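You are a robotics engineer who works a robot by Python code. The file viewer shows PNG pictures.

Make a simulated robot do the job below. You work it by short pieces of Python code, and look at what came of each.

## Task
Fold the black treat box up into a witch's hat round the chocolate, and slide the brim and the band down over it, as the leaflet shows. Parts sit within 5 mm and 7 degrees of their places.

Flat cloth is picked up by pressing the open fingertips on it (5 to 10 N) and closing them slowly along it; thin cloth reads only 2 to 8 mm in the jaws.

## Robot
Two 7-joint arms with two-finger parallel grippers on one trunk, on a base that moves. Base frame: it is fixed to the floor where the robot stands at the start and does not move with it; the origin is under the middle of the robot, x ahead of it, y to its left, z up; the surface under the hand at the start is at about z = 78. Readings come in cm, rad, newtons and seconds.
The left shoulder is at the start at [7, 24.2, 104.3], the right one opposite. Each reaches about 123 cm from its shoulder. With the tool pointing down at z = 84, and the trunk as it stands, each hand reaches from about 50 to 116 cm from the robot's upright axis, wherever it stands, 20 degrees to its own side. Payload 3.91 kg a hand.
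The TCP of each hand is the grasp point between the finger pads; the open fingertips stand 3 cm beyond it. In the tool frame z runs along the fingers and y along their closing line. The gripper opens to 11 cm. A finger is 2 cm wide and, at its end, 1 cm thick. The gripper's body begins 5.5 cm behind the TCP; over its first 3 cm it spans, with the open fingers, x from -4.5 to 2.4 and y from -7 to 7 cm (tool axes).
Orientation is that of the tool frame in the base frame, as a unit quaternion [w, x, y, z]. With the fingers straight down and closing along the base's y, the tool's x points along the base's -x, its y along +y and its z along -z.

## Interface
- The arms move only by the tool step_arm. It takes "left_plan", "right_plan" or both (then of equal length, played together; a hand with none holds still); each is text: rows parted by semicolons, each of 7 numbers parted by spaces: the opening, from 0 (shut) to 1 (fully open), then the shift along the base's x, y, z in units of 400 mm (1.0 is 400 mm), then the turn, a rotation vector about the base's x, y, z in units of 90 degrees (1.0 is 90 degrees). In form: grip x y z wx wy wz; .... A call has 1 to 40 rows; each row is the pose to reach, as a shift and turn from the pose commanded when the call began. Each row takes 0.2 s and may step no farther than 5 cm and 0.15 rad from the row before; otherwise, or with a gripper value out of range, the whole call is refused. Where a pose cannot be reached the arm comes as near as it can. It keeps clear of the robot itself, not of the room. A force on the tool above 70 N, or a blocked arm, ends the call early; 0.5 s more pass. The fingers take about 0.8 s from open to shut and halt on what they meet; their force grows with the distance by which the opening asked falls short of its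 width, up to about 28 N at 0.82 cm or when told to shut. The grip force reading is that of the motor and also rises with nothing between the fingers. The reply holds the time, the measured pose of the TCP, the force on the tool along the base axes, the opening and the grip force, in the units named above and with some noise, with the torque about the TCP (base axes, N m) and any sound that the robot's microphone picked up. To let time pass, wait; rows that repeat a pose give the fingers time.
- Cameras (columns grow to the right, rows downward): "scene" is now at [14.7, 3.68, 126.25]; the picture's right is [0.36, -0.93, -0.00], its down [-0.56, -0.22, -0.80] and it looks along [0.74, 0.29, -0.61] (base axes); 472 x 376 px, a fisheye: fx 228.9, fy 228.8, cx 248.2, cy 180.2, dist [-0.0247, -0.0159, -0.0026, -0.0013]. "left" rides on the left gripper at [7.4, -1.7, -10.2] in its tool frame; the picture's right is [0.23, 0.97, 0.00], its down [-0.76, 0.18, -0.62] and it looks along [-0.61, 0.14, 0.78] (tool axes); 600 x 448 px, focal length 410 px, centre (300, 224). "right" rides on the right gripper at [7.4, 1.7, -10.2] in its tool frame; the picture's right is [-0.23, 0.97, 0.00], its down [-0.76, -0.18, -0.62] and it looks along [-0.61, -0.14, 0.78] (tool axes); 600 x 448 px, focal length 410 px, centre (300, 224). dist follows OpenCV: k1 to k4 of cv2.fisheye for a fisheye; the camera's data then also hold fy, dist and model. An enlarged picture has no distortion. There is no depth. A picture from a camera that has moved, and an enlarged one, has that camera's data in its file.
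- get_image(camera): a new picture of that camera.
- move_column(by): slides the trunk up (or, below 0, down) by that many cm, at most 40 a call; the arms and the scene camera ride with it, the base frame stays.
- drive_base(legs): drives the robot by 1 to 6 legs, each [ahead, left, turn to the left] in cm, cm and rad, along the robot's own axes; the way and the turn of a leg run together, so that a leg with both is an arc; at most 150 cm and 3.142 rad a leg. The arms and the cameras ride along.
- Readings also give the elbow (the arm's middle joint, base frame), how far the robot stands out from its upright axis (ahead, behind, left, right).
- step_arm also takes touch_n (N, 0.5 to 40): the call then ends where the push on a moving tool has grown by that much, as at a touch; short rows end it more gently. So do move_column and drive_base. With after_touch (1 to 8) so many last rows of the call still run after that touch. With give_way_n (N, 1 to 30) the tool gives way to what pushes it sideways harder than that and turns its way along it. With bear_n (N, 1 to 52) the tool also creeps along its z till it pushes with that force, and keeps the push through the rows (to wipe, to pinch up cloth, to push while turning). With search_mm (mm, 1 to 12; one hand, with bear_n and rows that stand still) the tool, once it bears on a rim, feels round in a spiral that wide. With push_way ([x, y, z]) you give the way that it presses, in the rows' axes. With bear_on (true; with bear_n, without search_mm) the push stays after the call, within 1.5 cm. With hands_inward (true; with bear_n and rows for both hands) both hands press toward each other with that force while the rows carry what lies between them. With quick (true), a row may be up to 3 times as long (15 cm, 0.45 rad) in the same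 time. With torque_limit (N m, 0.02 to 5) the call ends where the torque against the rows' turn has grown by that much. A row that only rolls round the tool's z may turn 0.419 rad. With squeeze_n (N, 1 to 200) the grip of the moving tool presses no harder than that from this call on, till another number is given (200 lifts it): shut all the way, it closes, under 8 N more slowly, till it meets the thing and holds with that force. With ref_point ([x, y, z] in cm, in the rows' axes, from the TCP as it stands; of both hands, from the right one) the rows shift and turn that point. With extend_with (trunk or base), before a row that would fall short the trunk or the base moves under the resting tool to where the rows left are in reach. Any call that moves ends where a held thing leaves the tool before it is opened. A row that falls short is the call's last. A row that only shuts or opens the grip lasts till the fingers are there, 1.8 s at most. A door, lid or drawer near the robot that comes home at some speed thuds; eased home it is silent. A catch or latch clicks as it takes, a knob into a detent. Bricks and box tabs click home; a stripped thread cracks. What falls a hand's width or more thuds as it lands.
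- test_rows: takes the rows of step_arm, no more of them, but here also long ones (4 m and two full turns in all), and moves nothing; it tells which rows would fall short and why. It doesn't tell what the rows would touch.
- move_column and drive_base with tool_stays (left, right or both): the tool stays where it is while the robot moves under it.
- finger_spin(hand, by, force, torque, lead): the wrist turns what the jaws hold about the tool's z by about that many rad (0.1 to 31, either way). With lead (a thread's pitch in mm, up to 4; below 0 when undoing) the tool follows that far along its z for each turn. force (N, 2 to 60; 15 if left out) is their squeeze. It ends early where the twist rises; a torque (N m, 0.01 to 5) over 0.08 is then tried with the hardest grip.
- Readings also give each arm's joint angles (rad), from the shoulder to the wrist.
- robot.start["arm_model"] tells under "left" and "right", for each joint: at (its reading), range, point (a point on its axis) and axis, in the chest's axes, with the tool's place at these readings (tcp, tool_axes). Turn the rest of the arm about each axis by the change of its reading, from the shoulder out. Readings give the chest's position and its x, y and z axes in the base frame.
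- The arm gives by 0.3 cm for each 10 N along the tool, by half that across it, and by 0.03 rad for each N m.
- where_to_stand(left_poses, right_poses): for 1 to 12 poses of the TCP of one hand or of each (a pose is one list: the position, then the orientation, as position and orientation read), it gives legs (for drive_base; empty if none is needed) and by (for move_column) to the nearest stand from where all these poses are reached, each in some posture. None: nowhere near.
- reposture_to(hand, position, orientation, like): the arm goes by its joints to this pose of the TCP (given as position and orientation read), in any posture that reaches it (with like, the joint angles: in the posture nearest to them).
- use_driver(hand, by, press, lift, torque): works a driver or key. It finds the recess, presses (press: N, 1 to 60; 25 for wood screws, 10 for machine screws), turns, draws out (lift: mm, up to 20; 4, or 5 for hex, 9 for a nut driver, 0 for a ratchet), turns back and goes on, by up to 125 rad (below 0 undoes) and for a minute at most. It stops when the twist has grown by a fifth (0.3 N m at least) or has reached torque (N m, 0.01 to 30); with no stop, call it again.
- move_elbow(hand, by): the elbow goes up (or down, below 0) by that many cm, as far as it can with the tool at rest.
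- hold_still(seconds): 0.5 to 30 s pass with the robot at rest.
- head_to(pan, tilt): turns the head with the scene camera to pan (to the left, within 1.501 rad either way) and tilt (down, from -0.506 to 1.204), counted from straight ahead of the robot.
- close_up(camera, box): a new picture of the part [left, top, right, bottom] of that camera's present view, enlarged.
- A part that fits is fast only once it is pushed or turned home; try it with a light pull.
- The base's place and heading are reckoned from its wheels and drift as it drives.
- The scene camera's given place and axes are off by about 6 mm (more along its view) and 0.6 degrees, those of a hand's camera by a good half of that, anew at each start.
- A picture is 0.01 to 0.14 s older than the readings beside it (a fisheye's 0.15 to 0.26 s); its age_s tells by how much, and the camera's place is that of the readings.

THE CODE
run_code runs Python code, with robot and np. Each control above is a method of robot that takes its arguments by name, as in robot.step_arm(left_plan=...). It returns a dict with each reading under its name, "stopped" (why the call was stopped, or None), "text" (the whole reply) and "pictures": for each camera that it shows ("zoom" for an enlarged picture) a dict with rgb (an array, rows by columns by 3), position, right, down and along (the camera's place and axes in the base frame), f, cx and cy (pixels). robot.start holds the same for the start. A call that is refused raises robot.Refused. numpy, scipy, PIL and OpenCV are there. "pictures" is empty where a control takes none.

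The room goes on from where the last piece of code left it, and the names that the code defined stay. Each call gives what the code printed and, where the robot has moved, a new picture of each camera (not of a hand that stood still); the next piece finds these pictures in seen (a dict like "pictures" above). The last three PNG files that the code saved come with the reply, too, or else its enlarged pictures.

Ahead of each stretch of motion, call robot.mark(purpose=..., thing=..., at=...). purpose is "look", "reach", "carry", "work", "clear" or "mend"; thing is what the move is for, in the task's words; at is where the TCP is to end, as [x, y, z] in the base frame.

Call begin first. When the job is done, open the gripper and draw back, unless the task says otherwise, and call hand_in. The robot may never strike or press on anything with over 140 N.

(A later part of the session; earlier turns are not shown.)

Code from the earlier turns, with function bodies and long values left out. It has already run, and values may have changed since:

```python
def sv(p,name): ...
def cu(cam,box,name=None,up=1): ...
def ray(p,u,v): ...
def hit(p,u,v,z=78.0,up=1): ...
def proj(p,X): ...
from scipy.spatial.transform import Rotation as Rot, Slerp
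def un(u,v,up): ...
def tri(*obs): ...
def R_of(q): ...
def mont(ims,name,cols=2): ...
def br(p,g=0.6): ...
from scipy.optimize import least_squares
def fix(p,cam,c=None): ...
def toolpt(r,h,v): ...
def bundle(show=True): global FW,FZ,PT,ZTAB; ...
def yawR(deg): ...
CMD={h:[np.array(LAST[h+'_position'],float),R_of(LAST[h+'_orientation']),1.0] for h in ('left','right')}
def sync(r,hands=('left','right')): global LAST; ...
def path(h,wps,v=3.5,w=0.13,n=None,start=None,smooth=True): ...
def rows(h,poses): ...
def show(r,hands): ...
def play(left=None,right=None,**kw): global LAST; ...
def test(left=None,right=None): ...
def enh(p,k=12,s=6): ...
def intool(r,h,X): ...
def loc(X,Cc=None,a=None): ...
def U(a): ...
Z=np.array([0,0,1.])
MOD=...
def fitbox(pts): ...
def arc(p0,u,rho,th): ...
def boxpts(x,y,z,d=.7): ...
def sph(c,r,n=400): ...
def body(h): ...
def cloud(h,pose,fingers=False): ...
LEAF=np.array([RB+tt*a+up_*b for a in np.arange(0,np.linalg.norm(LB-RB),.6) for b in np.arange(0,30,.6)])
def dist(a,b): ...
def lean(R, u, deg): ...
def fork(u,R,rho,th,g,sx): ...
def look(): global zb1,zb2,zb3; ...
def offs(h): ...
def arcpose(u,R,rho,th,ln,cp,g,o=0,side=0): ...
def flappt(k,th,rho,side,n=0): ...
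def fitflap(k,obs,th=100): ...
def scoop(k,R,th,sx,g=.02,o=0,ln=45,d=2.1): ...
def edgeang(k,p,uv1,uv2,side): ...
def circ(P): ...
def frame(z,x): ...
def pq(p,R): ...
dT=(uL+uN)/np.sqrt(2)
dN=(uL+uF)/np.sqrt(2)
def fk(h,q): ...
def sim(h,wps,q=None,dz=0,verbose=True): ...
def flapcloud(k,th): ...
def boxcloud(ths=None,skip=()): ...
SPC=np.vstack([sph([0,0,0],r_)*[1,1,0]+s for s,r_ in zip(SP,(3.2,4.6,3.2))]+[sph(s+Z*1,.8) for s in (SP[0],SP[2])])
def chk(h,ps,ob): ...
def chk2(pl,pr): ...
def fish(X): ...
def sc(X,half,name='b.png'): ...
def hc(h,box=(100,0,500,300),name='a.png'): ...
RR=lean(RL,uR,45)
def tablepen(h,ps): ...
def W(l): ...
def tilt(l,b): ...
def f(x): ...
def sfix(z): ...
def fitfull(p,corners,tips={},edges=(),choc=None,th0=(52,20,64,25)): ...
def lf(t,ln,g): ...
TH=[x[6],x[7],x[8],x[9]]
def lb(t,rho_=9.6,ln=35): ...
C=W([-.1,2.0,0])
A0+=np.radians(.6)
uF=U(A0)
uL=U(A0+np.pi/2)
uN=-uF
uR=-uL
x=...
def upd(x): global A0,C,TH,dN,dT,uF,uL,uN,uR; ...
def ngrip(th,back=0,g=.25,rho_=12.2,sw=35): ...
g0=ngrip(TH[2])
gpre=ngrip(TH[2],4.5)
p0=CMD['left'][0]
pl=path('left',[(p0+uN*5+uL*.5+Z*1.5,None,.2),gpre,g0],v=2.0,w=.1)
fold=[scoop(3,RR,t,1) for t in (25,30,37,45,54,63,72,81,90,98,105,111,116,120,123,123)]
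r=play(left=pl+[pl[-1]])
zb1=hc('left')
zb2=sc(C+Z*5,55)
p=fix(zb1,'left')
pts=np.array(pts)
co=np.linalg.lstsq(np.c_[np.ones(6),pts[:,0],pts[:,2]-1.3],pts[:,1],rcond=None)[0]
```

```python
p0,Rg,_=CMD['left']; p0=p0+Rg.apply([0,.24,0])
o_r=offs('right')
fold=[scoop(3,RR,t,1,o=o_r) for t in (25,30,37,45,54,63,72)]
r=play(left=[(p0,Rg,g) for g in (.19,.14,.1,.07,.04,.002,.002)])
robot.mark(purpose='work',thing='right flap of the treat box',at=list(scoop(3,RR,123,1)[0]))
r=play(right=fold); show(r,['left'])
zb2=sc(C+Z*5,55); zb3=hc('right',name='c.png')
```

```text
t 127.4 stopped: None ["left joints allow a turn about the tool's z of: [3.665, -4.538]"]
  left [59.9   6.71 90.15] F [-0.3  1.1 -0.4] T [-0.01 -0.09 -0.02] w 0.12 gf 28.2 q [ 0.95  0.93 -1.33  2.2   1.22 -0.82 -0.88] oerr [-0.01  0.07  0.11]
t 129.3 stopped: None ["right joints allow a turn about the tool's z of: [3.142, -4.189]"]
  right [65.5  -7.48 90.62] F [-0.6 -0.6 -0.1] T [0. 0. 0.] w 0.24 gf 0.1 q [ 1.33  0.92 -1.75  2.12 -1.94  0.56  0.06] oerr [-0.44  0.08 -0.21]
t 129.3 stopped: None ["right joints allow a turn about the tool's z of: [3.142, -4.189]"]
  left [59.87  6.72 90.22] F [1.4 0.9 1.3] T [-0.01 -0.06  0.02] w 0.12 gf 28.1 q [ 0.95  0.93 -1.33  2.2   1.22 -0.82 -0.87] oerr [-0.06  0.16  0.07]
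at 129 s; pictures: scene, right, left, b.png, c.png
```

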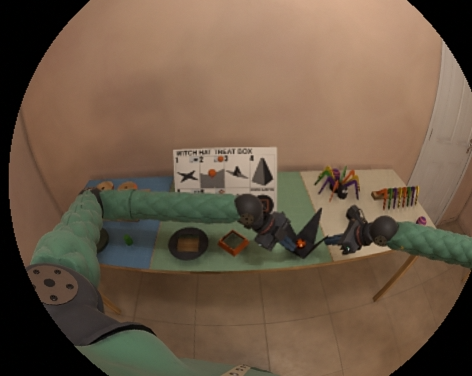

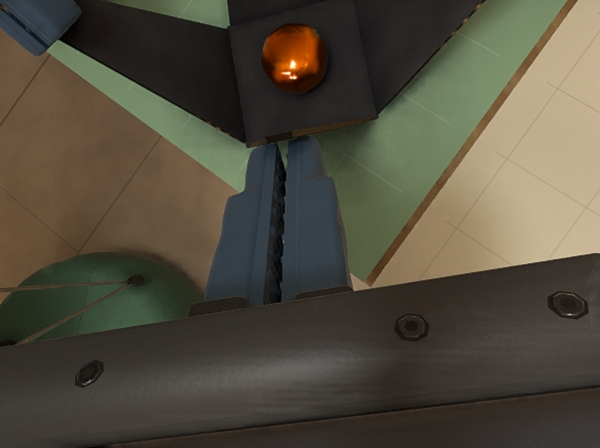

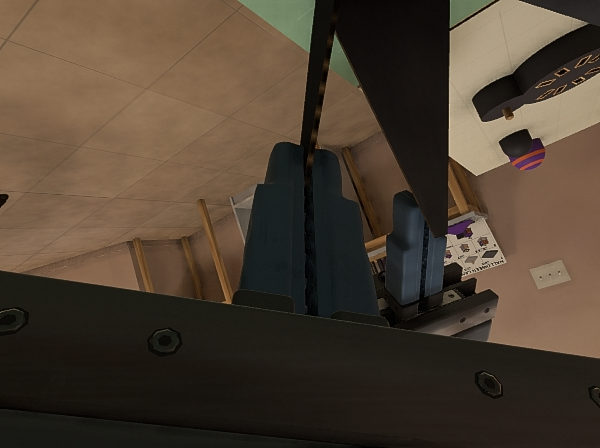

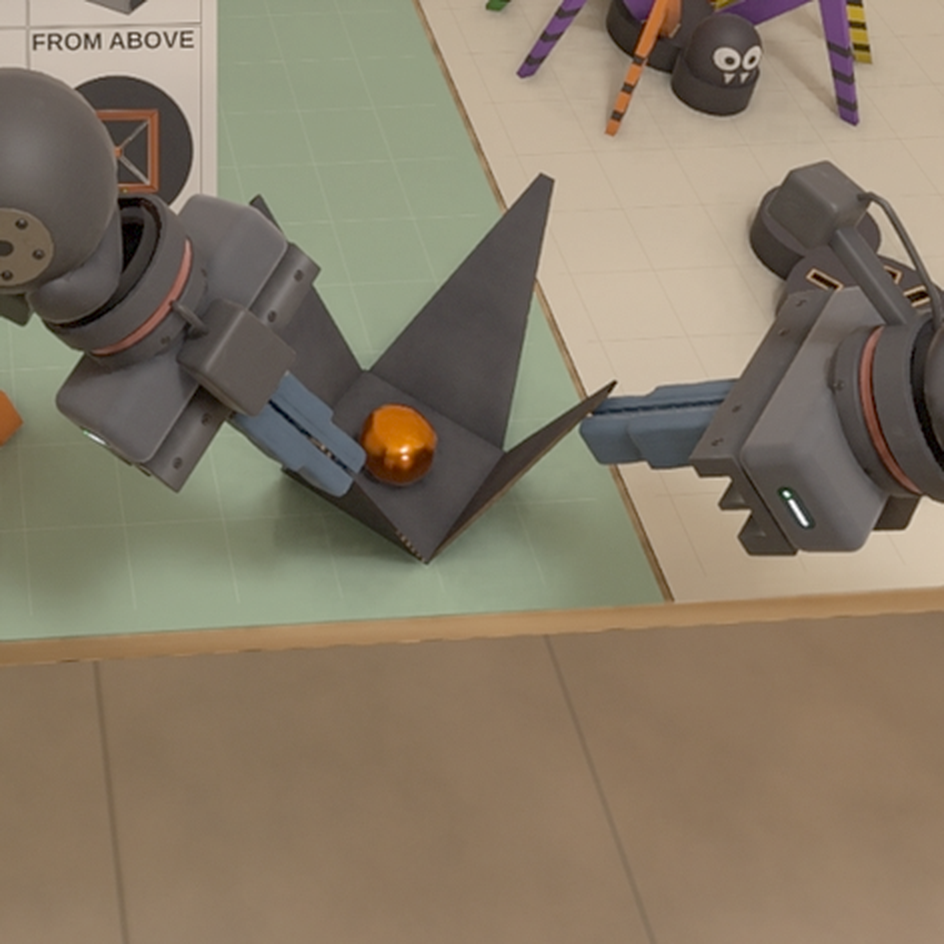

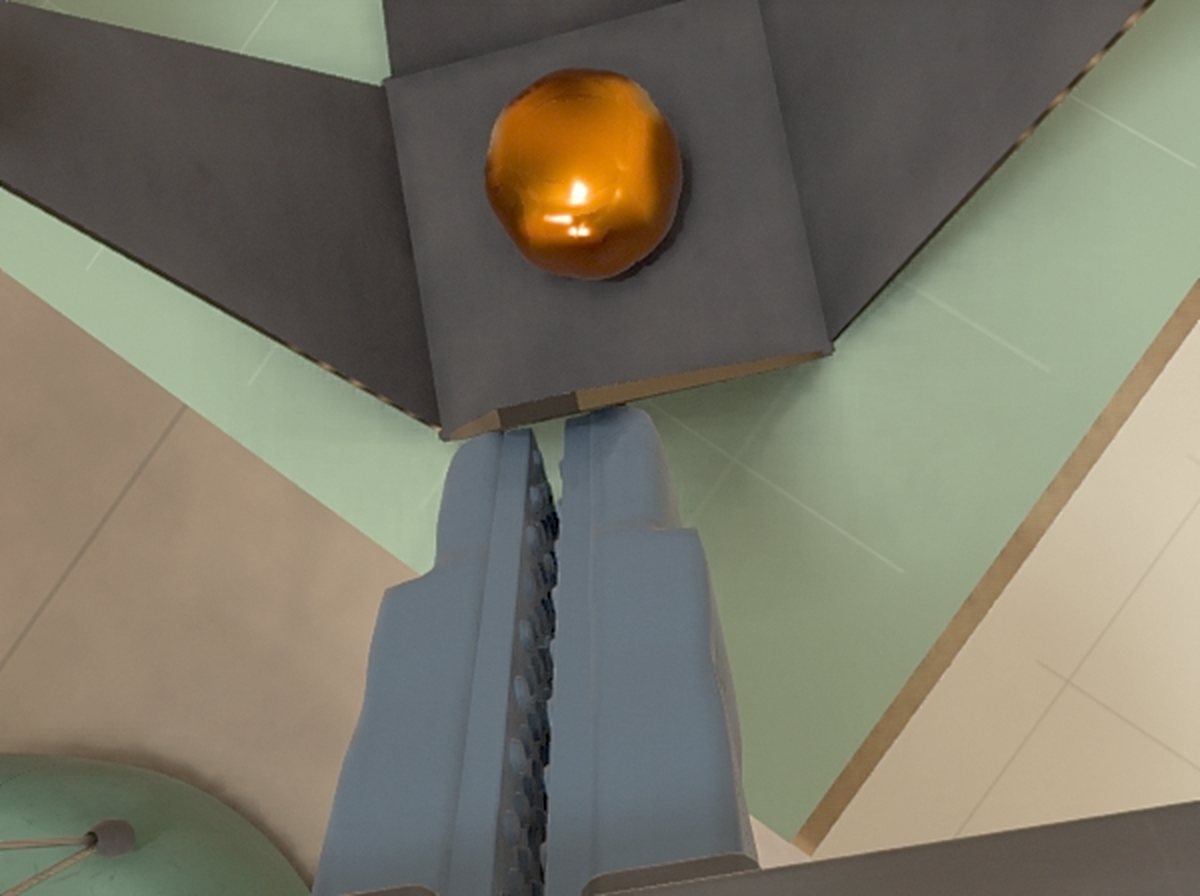

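```python
p=fix(zb3,'right'); C2,A2=fitbox({k:hit(p,*uv,78.21,2) for k,uv in dict(cNL=(382,80),cFR=(834,351),cNR=(441,439)).items()}); print('choc',loc(hit(p,584,174,79.79,2),C2,A2))
fold=[scoop(3,RR,t,1,o=o_r) for t in (81,90,98,105,111,116,120,123,125,126,126,126,126,126,122,116,108,100,92,84,76,68,61,55)]
r=play(right=fold); show(r,['left'])
zb2=sc(C+Z*5,55); zb3=hc('right',name='c.png')
```

```text
box [69.2   2.66] -19.26021887331503 res 0.10447799995260176
choc [-0.06 -0.03  1.58]
t 134.6 stopped: None ["right joints allow a turn about the tool's z of: [3.142, -4.189]"]
  right [ 64.55 -10.55  89.21] F [0.5 0.  1. ] T [ 0.   -0.02 -0.03] w 0.24 gf 0.1 q [ 1.32  0.97 -1.77  2.13 -1.92  0.53 -0.  ] oerr [-0.24  0.16 -0.08]
t 134.6 stopped: None ["right joints allow a turn about the tool's z of: [3.142, -4.189]"]
  left [59.85  6.69 90.22] F [-0.2 -0.4  1.1] T [ 0.01 -0.03  0.05] w 0.12 gf 28.0 q [ 0.95  0.93 -1.33  2.2   1.22 -0.82 -0.87] oerr [0.15 0.07 0.23]
at 135 s; pictures: scene, right, b.png, c.png
```

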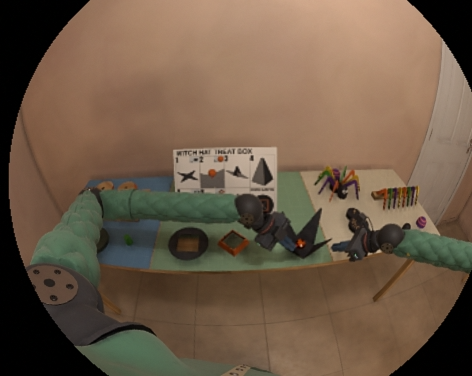

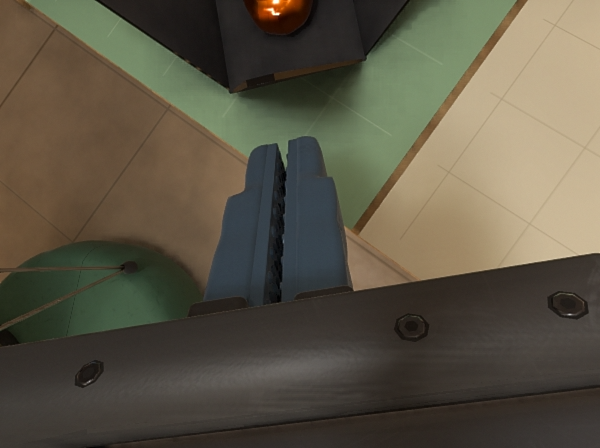

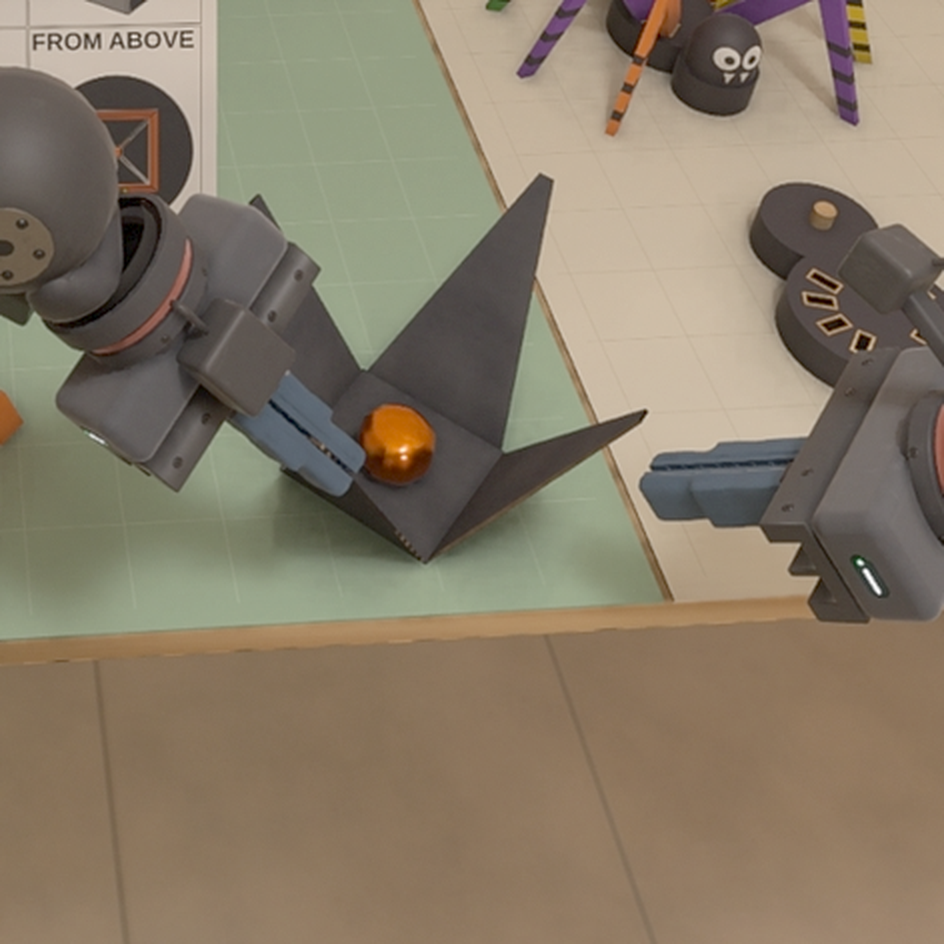

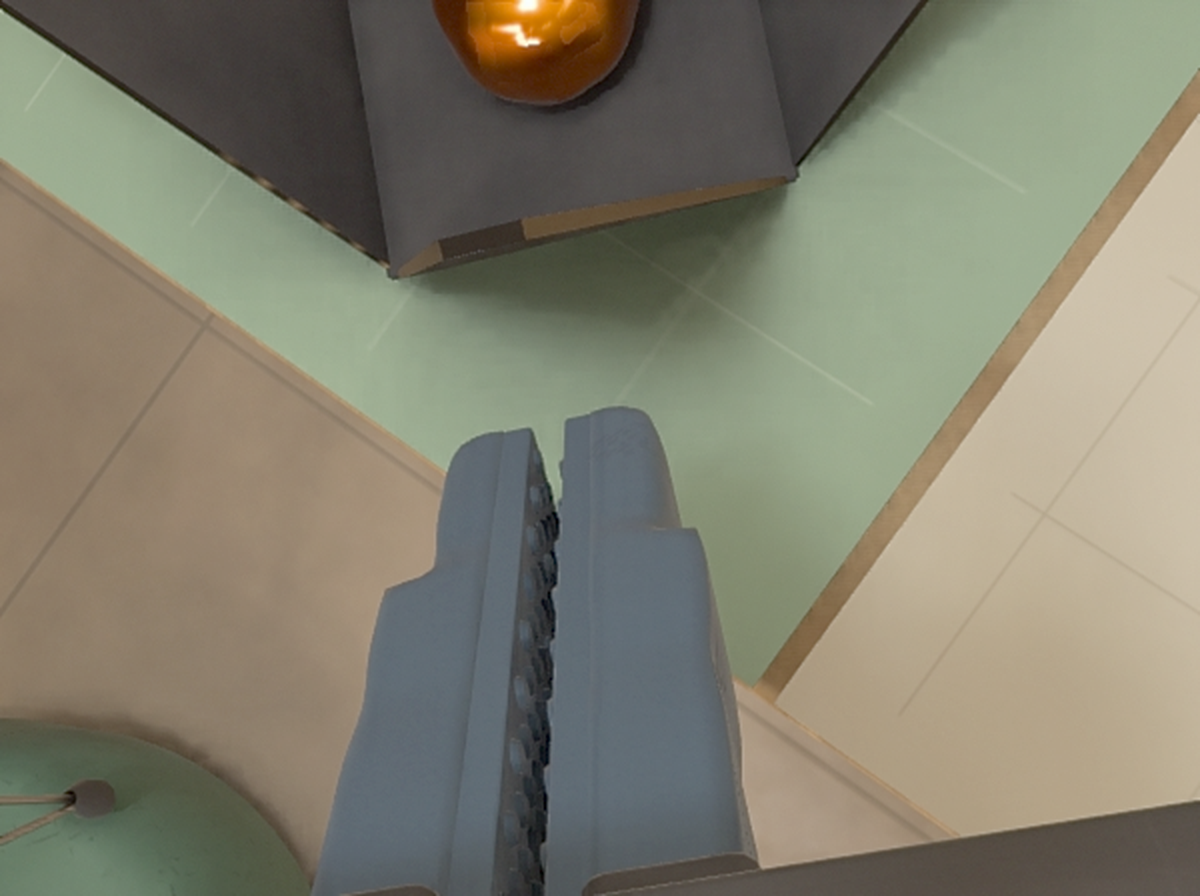

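```python
x=fitfull(sfix(zb2),dict(cFL=(364,369),cFR=(504,454),cNR=(426,564),cNL=(280,470)),{0:(546,177),3:(646,413),1:(256,198)},[],(398,445),th0=(51,65,63.5,66))
upd(x)
RFs=lean(yawR(np.degrees(A0)),uF,40); o_r=offs('right')
s0=scoop(0,RFs,42,1,o=o_r,ln=50)
p0=CMD['right'][0]
pre=path('right',[(C-dT*15+Z*11,lean(yawR(np.degrees(A0)-45),-dT,42),.02),s0],v=2.6,w=.13)
fold=[scoop(0,RFs,t,1,o=o_r,ln=50) for t in (47,54,63,72,81,90,98,105,111,116,120,123,125,125,125,125,125,121,115,107,99,91,83,75,68,61,55)]
print(chk('right',pre,boxcloud()),chk('right',fold,boxcloud(skip=(0,))),chk2([tuple(CMD['left'])],fold),dist(flapcloud(0,126),cloud('left',CMD['left'],True)),sep='\n')
test(right=pre+fold[:13])
```

```text
pos [-0.11  0.09  0.07] rot [0.22 0.74 0.66] flaps [50.86 65.75 63.5  64.09] choc [-0.14 -0.09] res 0.6349570820135853
[68.98  2.72 78.21] -19.039393546023923
[1.6 1.5 2.1 3.1 4.4 5.6 5.9 4.6 3.2 1.8 0.8 1.1 1.8]
[11.6 11.2 10.5  9.7  8.9  8.3  7.6  7.2  6.6  6.1  5.7  5.4  5.3  5.3  5.3  5.3  5.3  5.6  6.2  7.   7.6  8.2  8.8  9.4 10.  10.6 11.1]
[19.6 18.5 16.7 14.9 13.2 11.7 10.1  8.7  7.5  6.5  5.7  5.2  4.8  4.8  4.8  4.8  4.8  5.6  6.7  8.2  9.9 11.5 12.9 14.4 15.7 17.1 18.3]
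3.7161212693291876
every row is in reach
at 135 s; pictures: scene
```

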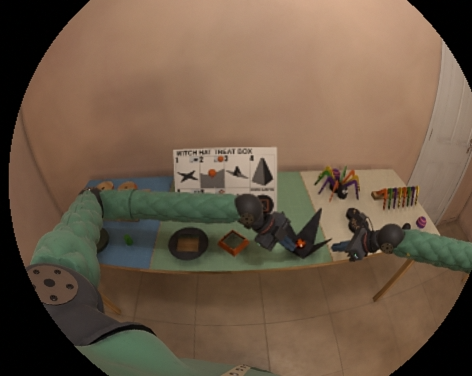

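```python
pre=path('right',[(C-dT*15.5+Z*11,lean(yawR(np.degrees(A0)-45),-dT,42),.02),(s0[0]+uR*3.5+uF*.3,lean(yawR(np.degrees(A0)-10),U(A0-.17),40),.02),s0],v=2.6,w=.13)
print(chk('right',pre,boxcloud()))
robot.mark(purpose='reach',thing='far flap of the treat box',at=list(s0[0]))
r=play(right=pre)
robot.mark(purpose='work',thing='far flap of the treat box',at=list(fold[13][0]))
r=play(right=fold); show(r,['left'])
zb2=sc(C+Z*5,55); zb3=hc('right',name='c.png')
```

```text
[1.6 1.6 2.3 3.4 4.7 6.  6.3 5.1 3.9 3.  2.3 1.9 1.8]
t 138.4 stopped: None ["right joints allow a turn about the tool's z of: [5.411, -0.873]"]
  right [83.98 -2.5  87.3 ] F [0.2 0.  0.3] T [-0.02  0.01  0.01] w 0.24 gf 0.0 q [ 1.37  0.34 -1.69  1.11 -1.05  1.64 -2.07] oerr [ 0.23 -0.08 -0.15]
t 144.2 stopped: None ["right joints allow a turn about the tool's z of: [5.411, -1.047]"]
  right [81.73 -1.74 89.5 ] F [0.9 0.4 0.4] T [-0.01  0.02  0.  ] w 0.24 gf 0.1 q [ 1.38  0.37 -1.68  1.21 -1.04  1.62 -2.01] oerr [ 0.25 -0.19 -0.05]
t 144.2 stopped: None ["right joints allow a turn about the tool's z of: [5.411, -1.047]"]
  left [59.98  6.92 90.21] F [-0.9 -0.2  1. ] T [ 0.04 -0.01 -0.01] w 0.12 gf 28.1 q [ 0.95  0.93 -1.33  2.21  1.21 -0.82 -0.87] oerr [-0.06  0.16  0.07]
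at 144 s; pictures: scene, right, b.png, c.png
```

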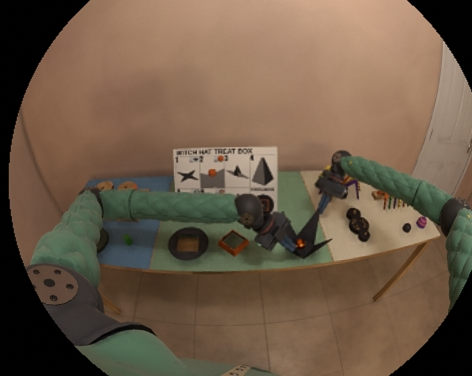

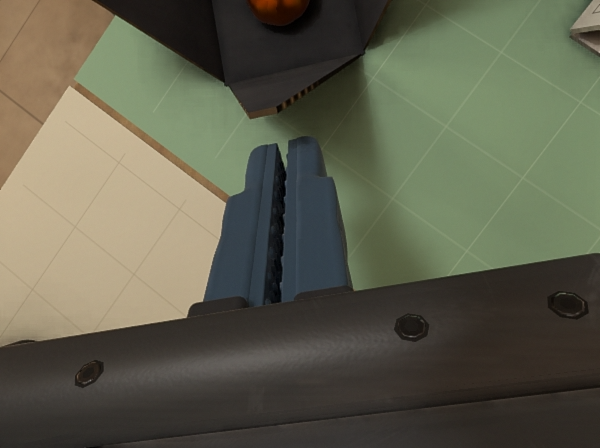

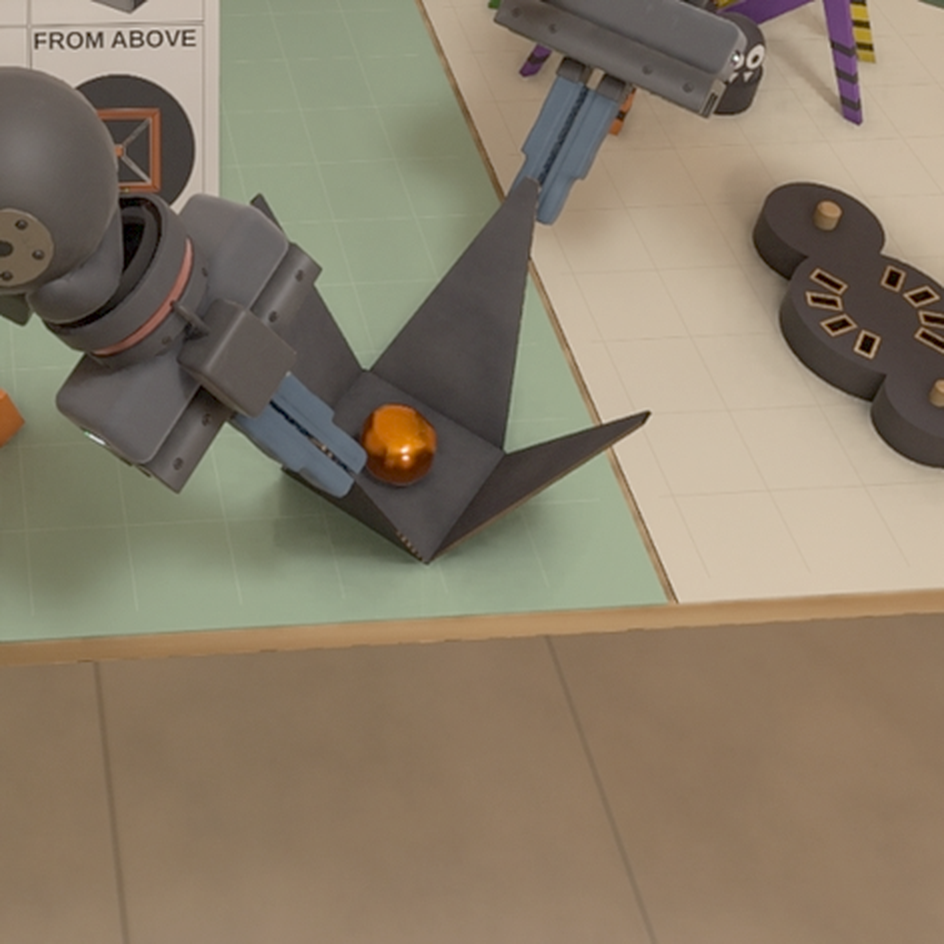

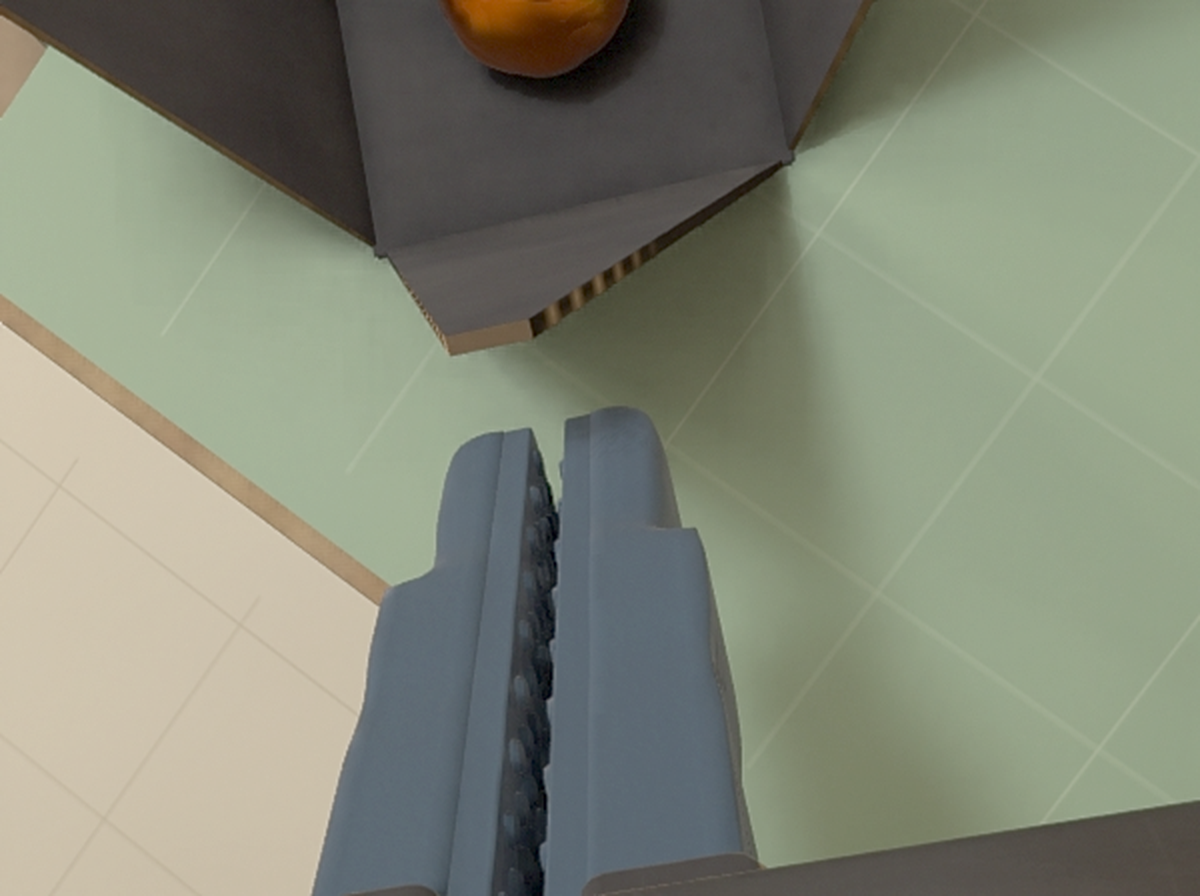

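```python
x=fitfull(sfix(zb2),dict(cFL=(364,369),cFR=(506,454),cNR=(427,564),cNL=(281,470)),{0:(531,181),3:(649,414),1:(257,198)},[],(400,445),th0=(60,65,63.5,65))
upd(x)
p=fix(zb3,'right'); print([loc(hit(p,*uv,78.21,2)) for uv in [(375,257),(795,160)]],fitflap(0,[(p,un(489,337,2),0)],60))
def gpose(sg,pitch,a,lat,zc=6.3):
    # sg=+1 left hand (camera under), -1 right hand (camera on top); a: upper fingertip edge, from the middle toward that hand
    d=sg*dT; pt=np.radians(pitch); Rg=frame(-d*np.cos(pt)-Z*np.sin(pt),-sg*Z)
    return (C+d*a+Z*zc-Rg.apply([-sg,0,3]),Rg,min(1,lat/5.5))
def gface(sg,th,y,zc=6.3):
    t=np.radians(th); r_=4.2+(zc+.08)/np.tan(t)+.08/np.sin(t); y=min(y,7.77-r_)
    return gpose(sg,40 if sg>0 else 11,(r_-y)/2**.5,(r_+y)/2**.5,zc)
gl0=gpose(1,40,7.3,5.0); gr0=gpose(-1,11,7.0,5.5)
p0,Rg,_=CMD['left']
pl=[(p0,Rg,.2)]+path('left',[(p0+Rg.apply([0,0,-4.3]),Rg,.25),(gl0[0]+dT*4.5+Z*3-dN*3,Slerp([0,1],Rot.concatenate([Rg,gl0[1]]))(.6),.75),(gl0[0]+dT*2.5,gl0[1],gl0[2]),gl0],v=1.8,w=.1,start=(p0,Rg,.2))
p0,Rr,_=CMD['right']
pr=path('right',[(p0-dT*4.5,Slerp([0,1],Rot.concatenate([Rr,gr0[1]]))(.25),.15),(gr0[0]-dT*4+Z*1.2,Slerp([0,1],Rot.concatenate([Rr,gr0[1]]))(.9),1),gr0],v=1.8,w=.1)
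print(chk('left',pl,boxcloud()),chk('right',pr,boxcloud()),chk('right',pr,SPC),tablepen('right',pr),tablepen('left',pl),sep='\n')
ths=(60,64,68,72,76,80,84,88,91,94,96,98)
gl=[gface(1,t,-.7) for t in ths]; gr=[gface(-1,t,1.5) for t in ths]
gr2=[gpose(-1,11,a,lat) for a,lat in ((.8,4.0),(.3,4.6),(-.4,4.6),(-1.1,4.6),(-1.7,4.6),(-2.1,4.6))]
print(chk2(gl,gr+gr2))
test(left=pl[-1:]+gl+[gl[-1]]*6,right=pr[-1:]+gr+gr2)
```

```text
pos [-0.02  0.1   0.07] rot [0.17 0.75 0.05] flaps [64.64 65.84 63.5  63.98] choc [-0.1  -0.12] res 0.6689066187655612
[69.    2.82 78.21] -18.986396716260654
[array([ 4.66, -4.18,  0.  ]), array([4.71, 4.2 , 0.  ])] (np.float64(62.0), array([ 0.09, -0.02]))
[0.8 0.9 1.1 1.8 2.6 3.4 4.4 5.4 4.9 3.9 3.3 3.1 2.3 1.2]
[2.7 3.6 4.1 4.  3.6 3.4 3.3 3.4 3.5 3.1 2.2 1.4]
[9.9 8.9 8.  7.  5.8 4.8 3.5 2.7 1.8 1.5 0.8 0.1]
[8.9 8.9 8.6 8.2 7.6 7.  6.5 5.7 4.7 3.9 3.3 2.7]
[ 8.4  9.6 10.6 10.6  9.9  9.   8.2  7.5  6.8  6.2  5.7  5.3  5.1  4.9]
[11.9 10.7  9.6  8.5  7.8  7.1  6.5  5.8  5.4  4.9  4.6  4.3  3.8  3.6  3.   2.5  2.1  1.9]
every row is in reach
at 144 s; pictures: scene
```

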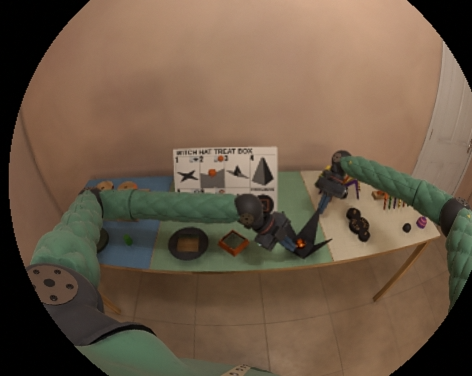

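```python
def rp(a): return float(np.interp(a,[-2.1,0,2,7],[11.5,15,19,26]))
def gface(sg,th,y,zc=6.3):
    t=np.radians(th); r_=4.2+(zc+.08)/np.tan(t)+.08/np.sin(t); y=min(y,7.77-r_); a=(r_-y)/2**.5
    return gpose(sg,40 if sg>0 else rp(a),a,(r_+y)/2**.5,zc)
gr0=gpose(-1,26,7.0,5.5)
pr=path('right',[(p0-dT*4.5,Slerp([0,1],Rot.concatenate([Rr,gr0[1]]))(.25),.15),(gr0[0]-dT*4+Z*1.2,Slerp([0,1],Rot.concatenate([Rr,gr0[1]]))(.9),1),gr0],v=1.8,w=.1)
gr=[gface(-1,t,1.5) for t in ths]; gr2=[gpose(-1,rp(a),a,lat) for a,lat in ((.8,4.0),(.3,4.6),(-.4,4.6),(-1.1,4.6),(-1.7,4.6),(-2.1,4.6))]
c1=chk('right',pr+gr+gr2,SPC); print(c1,chk('right',pr,boxcloud()))
assert c1.min()>1.8
robot.mark(purpose='reach',thing='all four flaps of the treat box',at=list(gr0[0]))
r=play(left=pl,right=pr); print(r['left_elbow'],r['right_elbow'],offs('left'),offs('right'))
zb1=hc('left',(0,0,600,448)); zb2=sc(C+Z*5,55); zb3=hc('right',(0,0,600,448),name='c.png')
```

```text
[10.1  9.3  8.6  7.8  6.6  5.6  5.2  4.8  4.4  4.4  4.5  4.2  3.9  3.6  3.4  3.3  3.3  3.2  3.2  3.1  3.   2.9  2.9  2.8  2.7  2.7  2.6  2.4  2.4] [2.8 3.8 4.2 4.  3.7 3.5 3.5 3.5 3.1 2.2 1.4]
t 148.0 stopped: None ["left joints allow a turn about the tool's z of: [5.061, -3.84]", "right joints allow a turn about the tool's z of: [5.236, -1.571]"]
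  left [64.61 11.78 85.67] F [-0.2  0.   0.2] T [0.   0.01 0.01] w 10.03 gf 0.1 q [ 0.75  0.97 -1.2   2.12  1.09 -0.65 -0.08] oerr [ 0.03 -0.01 -0.12]
  right [73.43 -6.22 84.59] F [ 0.2  0.1 -0.7] T [ 0.01  0.   -0.02] w 10.97 gf 0.1 q [ 1.12  0.7  -1.52  1.54 -0.74  1.08 -1.63] oerr [-0.2  -0.06 -0.38]
[30.81, 66.97, 102.95] [46.29, -56.12, 107.43] [ 0.1  -0.24  0.  ] [-0.02  0.07 -0.33]
at 148 s; pictures: scene, right, left, a.png, b.png, c.png
```

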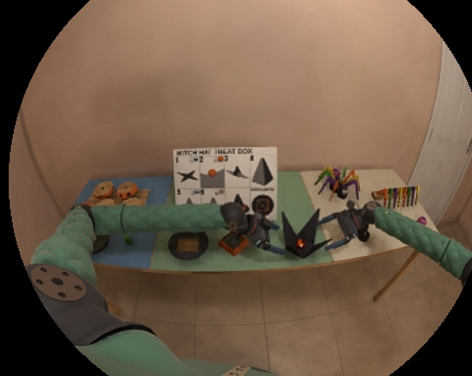

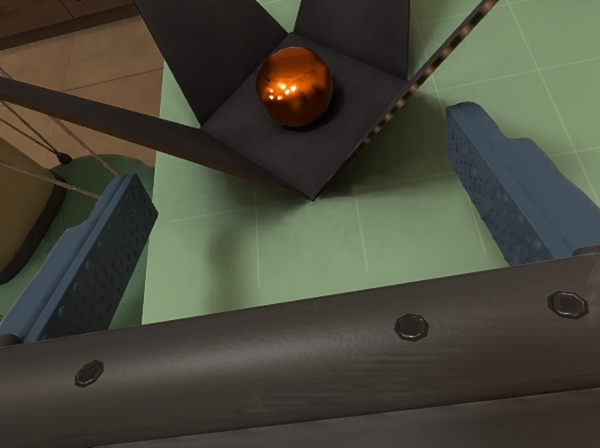

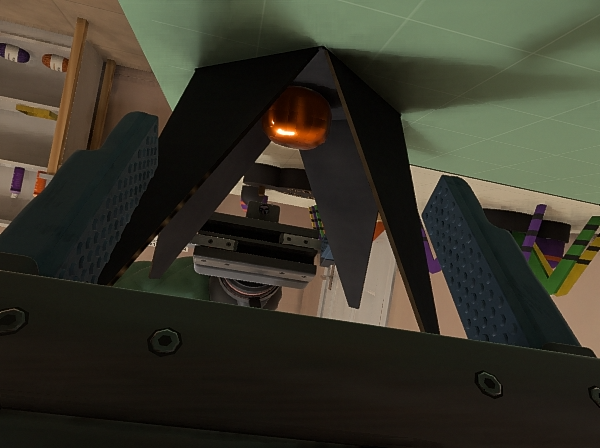

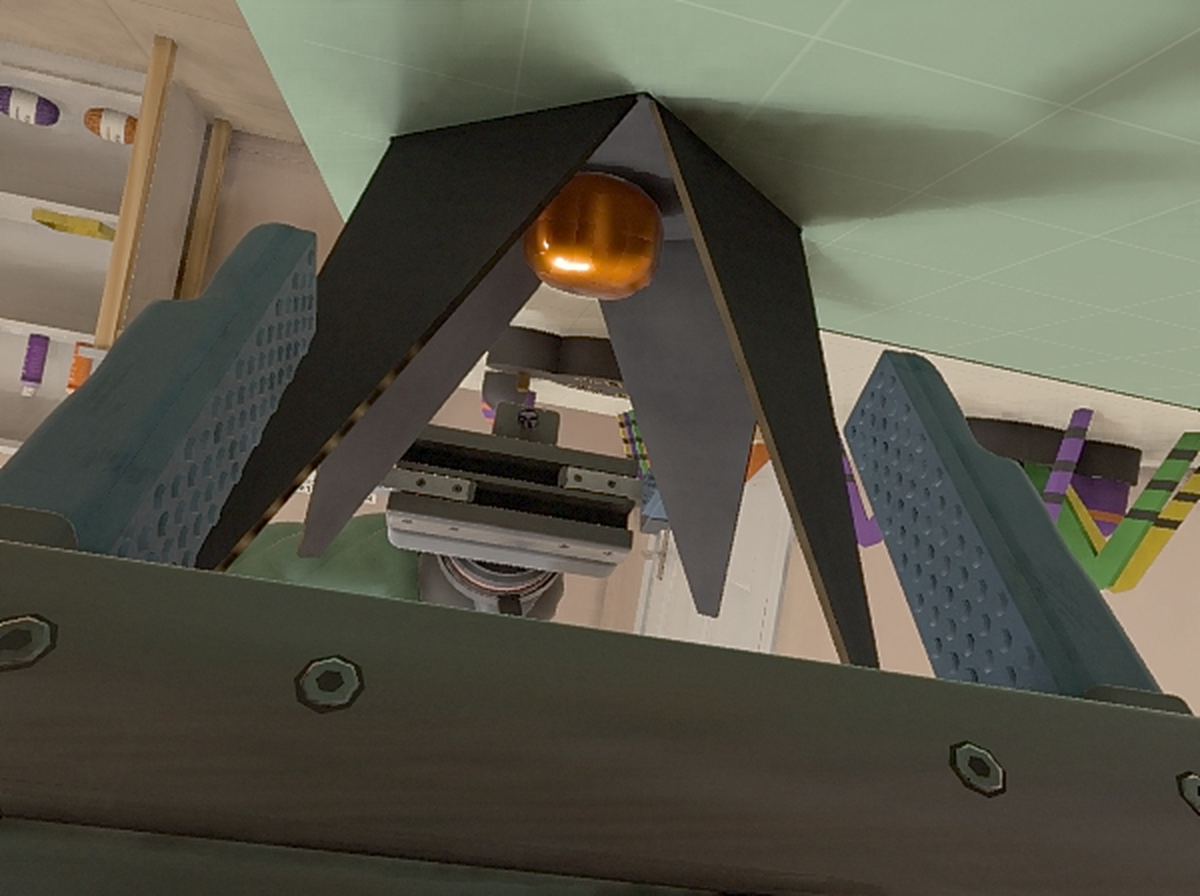

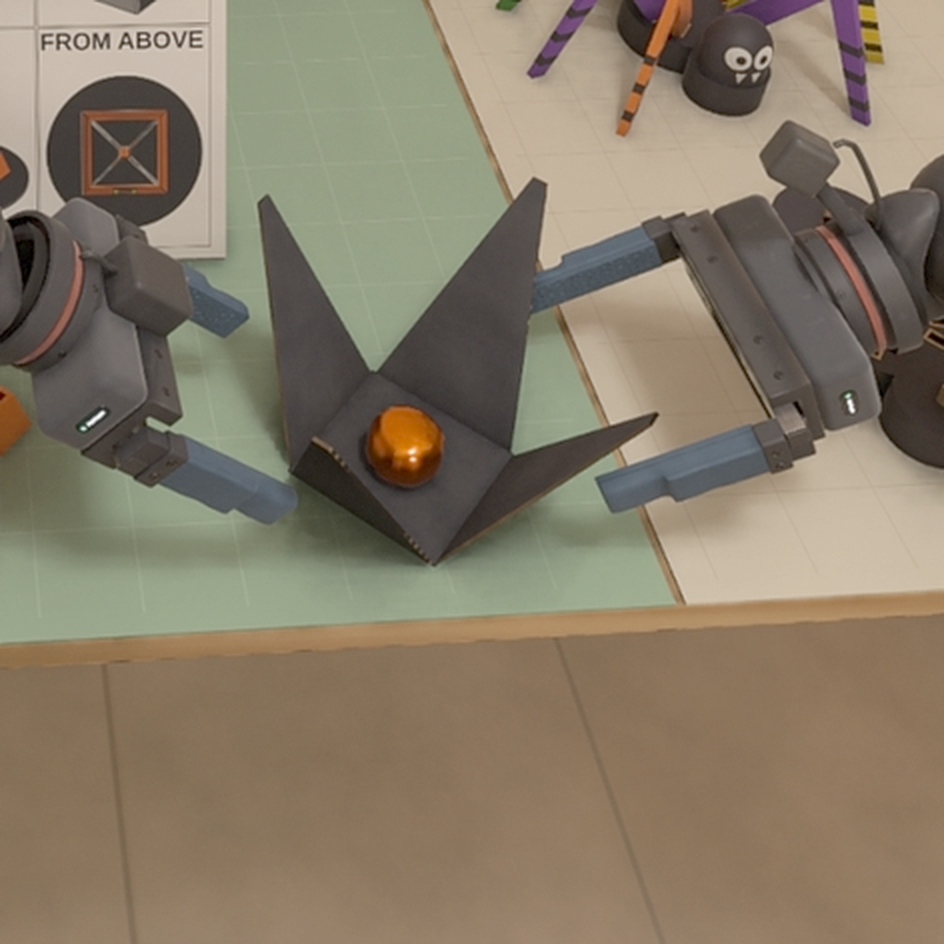

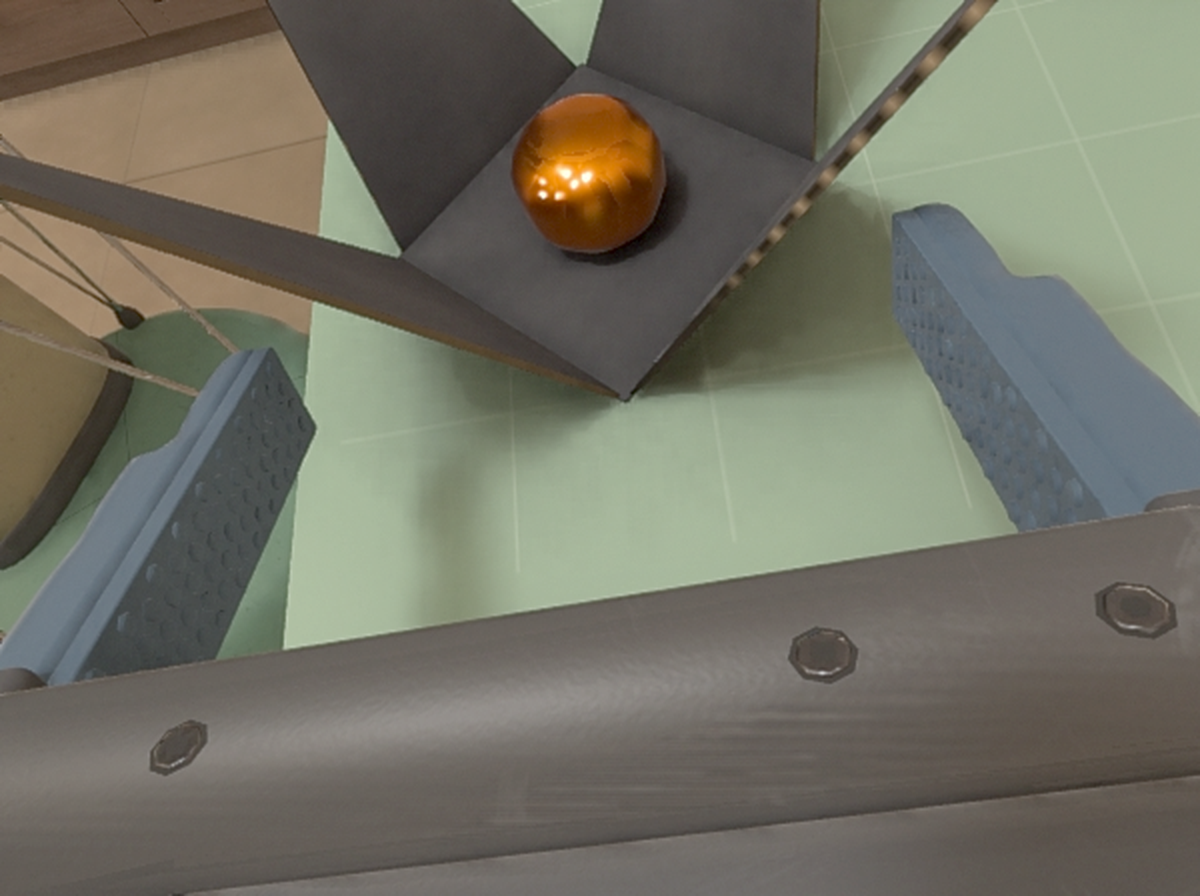

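```python
def pnp(p,pts,up=2,zs=.15):
    def f(x): return np.r_[np.concatenate([proj(p,W(Rot.from_euler('z',x[3]).apply([*MOD[k],0])+x[:3]))-un(*uv,up) for k,uv in pts.items()]),x[2]/zs]
    s=least_squares(f,np.zeros(4)); d=W(s.x[:3])-C; print('pnp',s.x[:3],np.degrees(s.x[3]).round(1),'t,n',round(d@dT,2),round(d@dN,2),'res',abs(s.fun).max().round(1)); return d,s.x[3]
dr,ar=pnp(fix(zb3,'right'),dict(cNL=(582,63),cFR=(626,401),cNR=(398,257),cFL=(819,163)))
dl,al=pnp(fix(zb1,'left'),dict(cNL=(643,94),cNR=(389,139),cFL=(803,230)))
print('choc',loc(hit(fix(zb3,'right'),589,173,79.79+dr[2],2)-dr))
dr[2]=dl[2]=0
ol=offs('left')-dl; orr=offs('right')-dr
assert np.linalg.norm(dl)<.8 and np.linalg.norm(dr)<.8
sh=lambda ps,o:[(p-o,R,g) for p,R,g in ps]
ths=(59,62,65,68,71,74,77,80,83,86,89,92,94,96,98)
gl=sh([gface(1,t,-.7) for t in ths],ol); gr=sh([gface(-1,t,1.5) for t in ths],orr)
robot.mark(purpose='work',thing='all four flaps of the treat box',at=list(gr2[-1][0]))
r=play(left=gl[:9],right=gr[:9])
zb1=hc('left',(0,0,600,448)); zb2=sc(C+Z*5,45); zb3=hc('right',(0,0,600,448),name='c.png')
```

```text
pnp [ 0.19  0.05 -0.24] -0.7 t,n -0.1 0.17 res 1.6
pnp [ 0.33 -0.2  -0.02] 0.3 t,n -0.38 0.09 res 0.9
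choc [ 0.04 -0.04  1.58]
t 151.0 stopped: None ["left joints allow a turn about the tool's z of: [5.236, -3.84]", "right joints allow a turn about the tool's z of: [5.411, -1.571]"]
  left [66.16  9.01 85.76] F [-0.6  0.3  0.8] T [ 0.05 -0.05 -0.02] w 6.15 gf 0.1 q [ 0.77  0.91 -1.2   2.09  1.05 -0.67 -0.04] oerr [0.   0.13 0.16]
  right [71.97 -2.29 84.72] F [-0.7 -0.7  0.5] T [-0.02 -0.05  0.  ] w 9.31 gf 0.1 q [ 1.07  0.66 -1.49  1.54 -0.67  1.06 -1.66] oerr [-0.26 -0.14 -0.49]
at 151 s; pictures: scene, right, left, a.png, b.png, c.png
```

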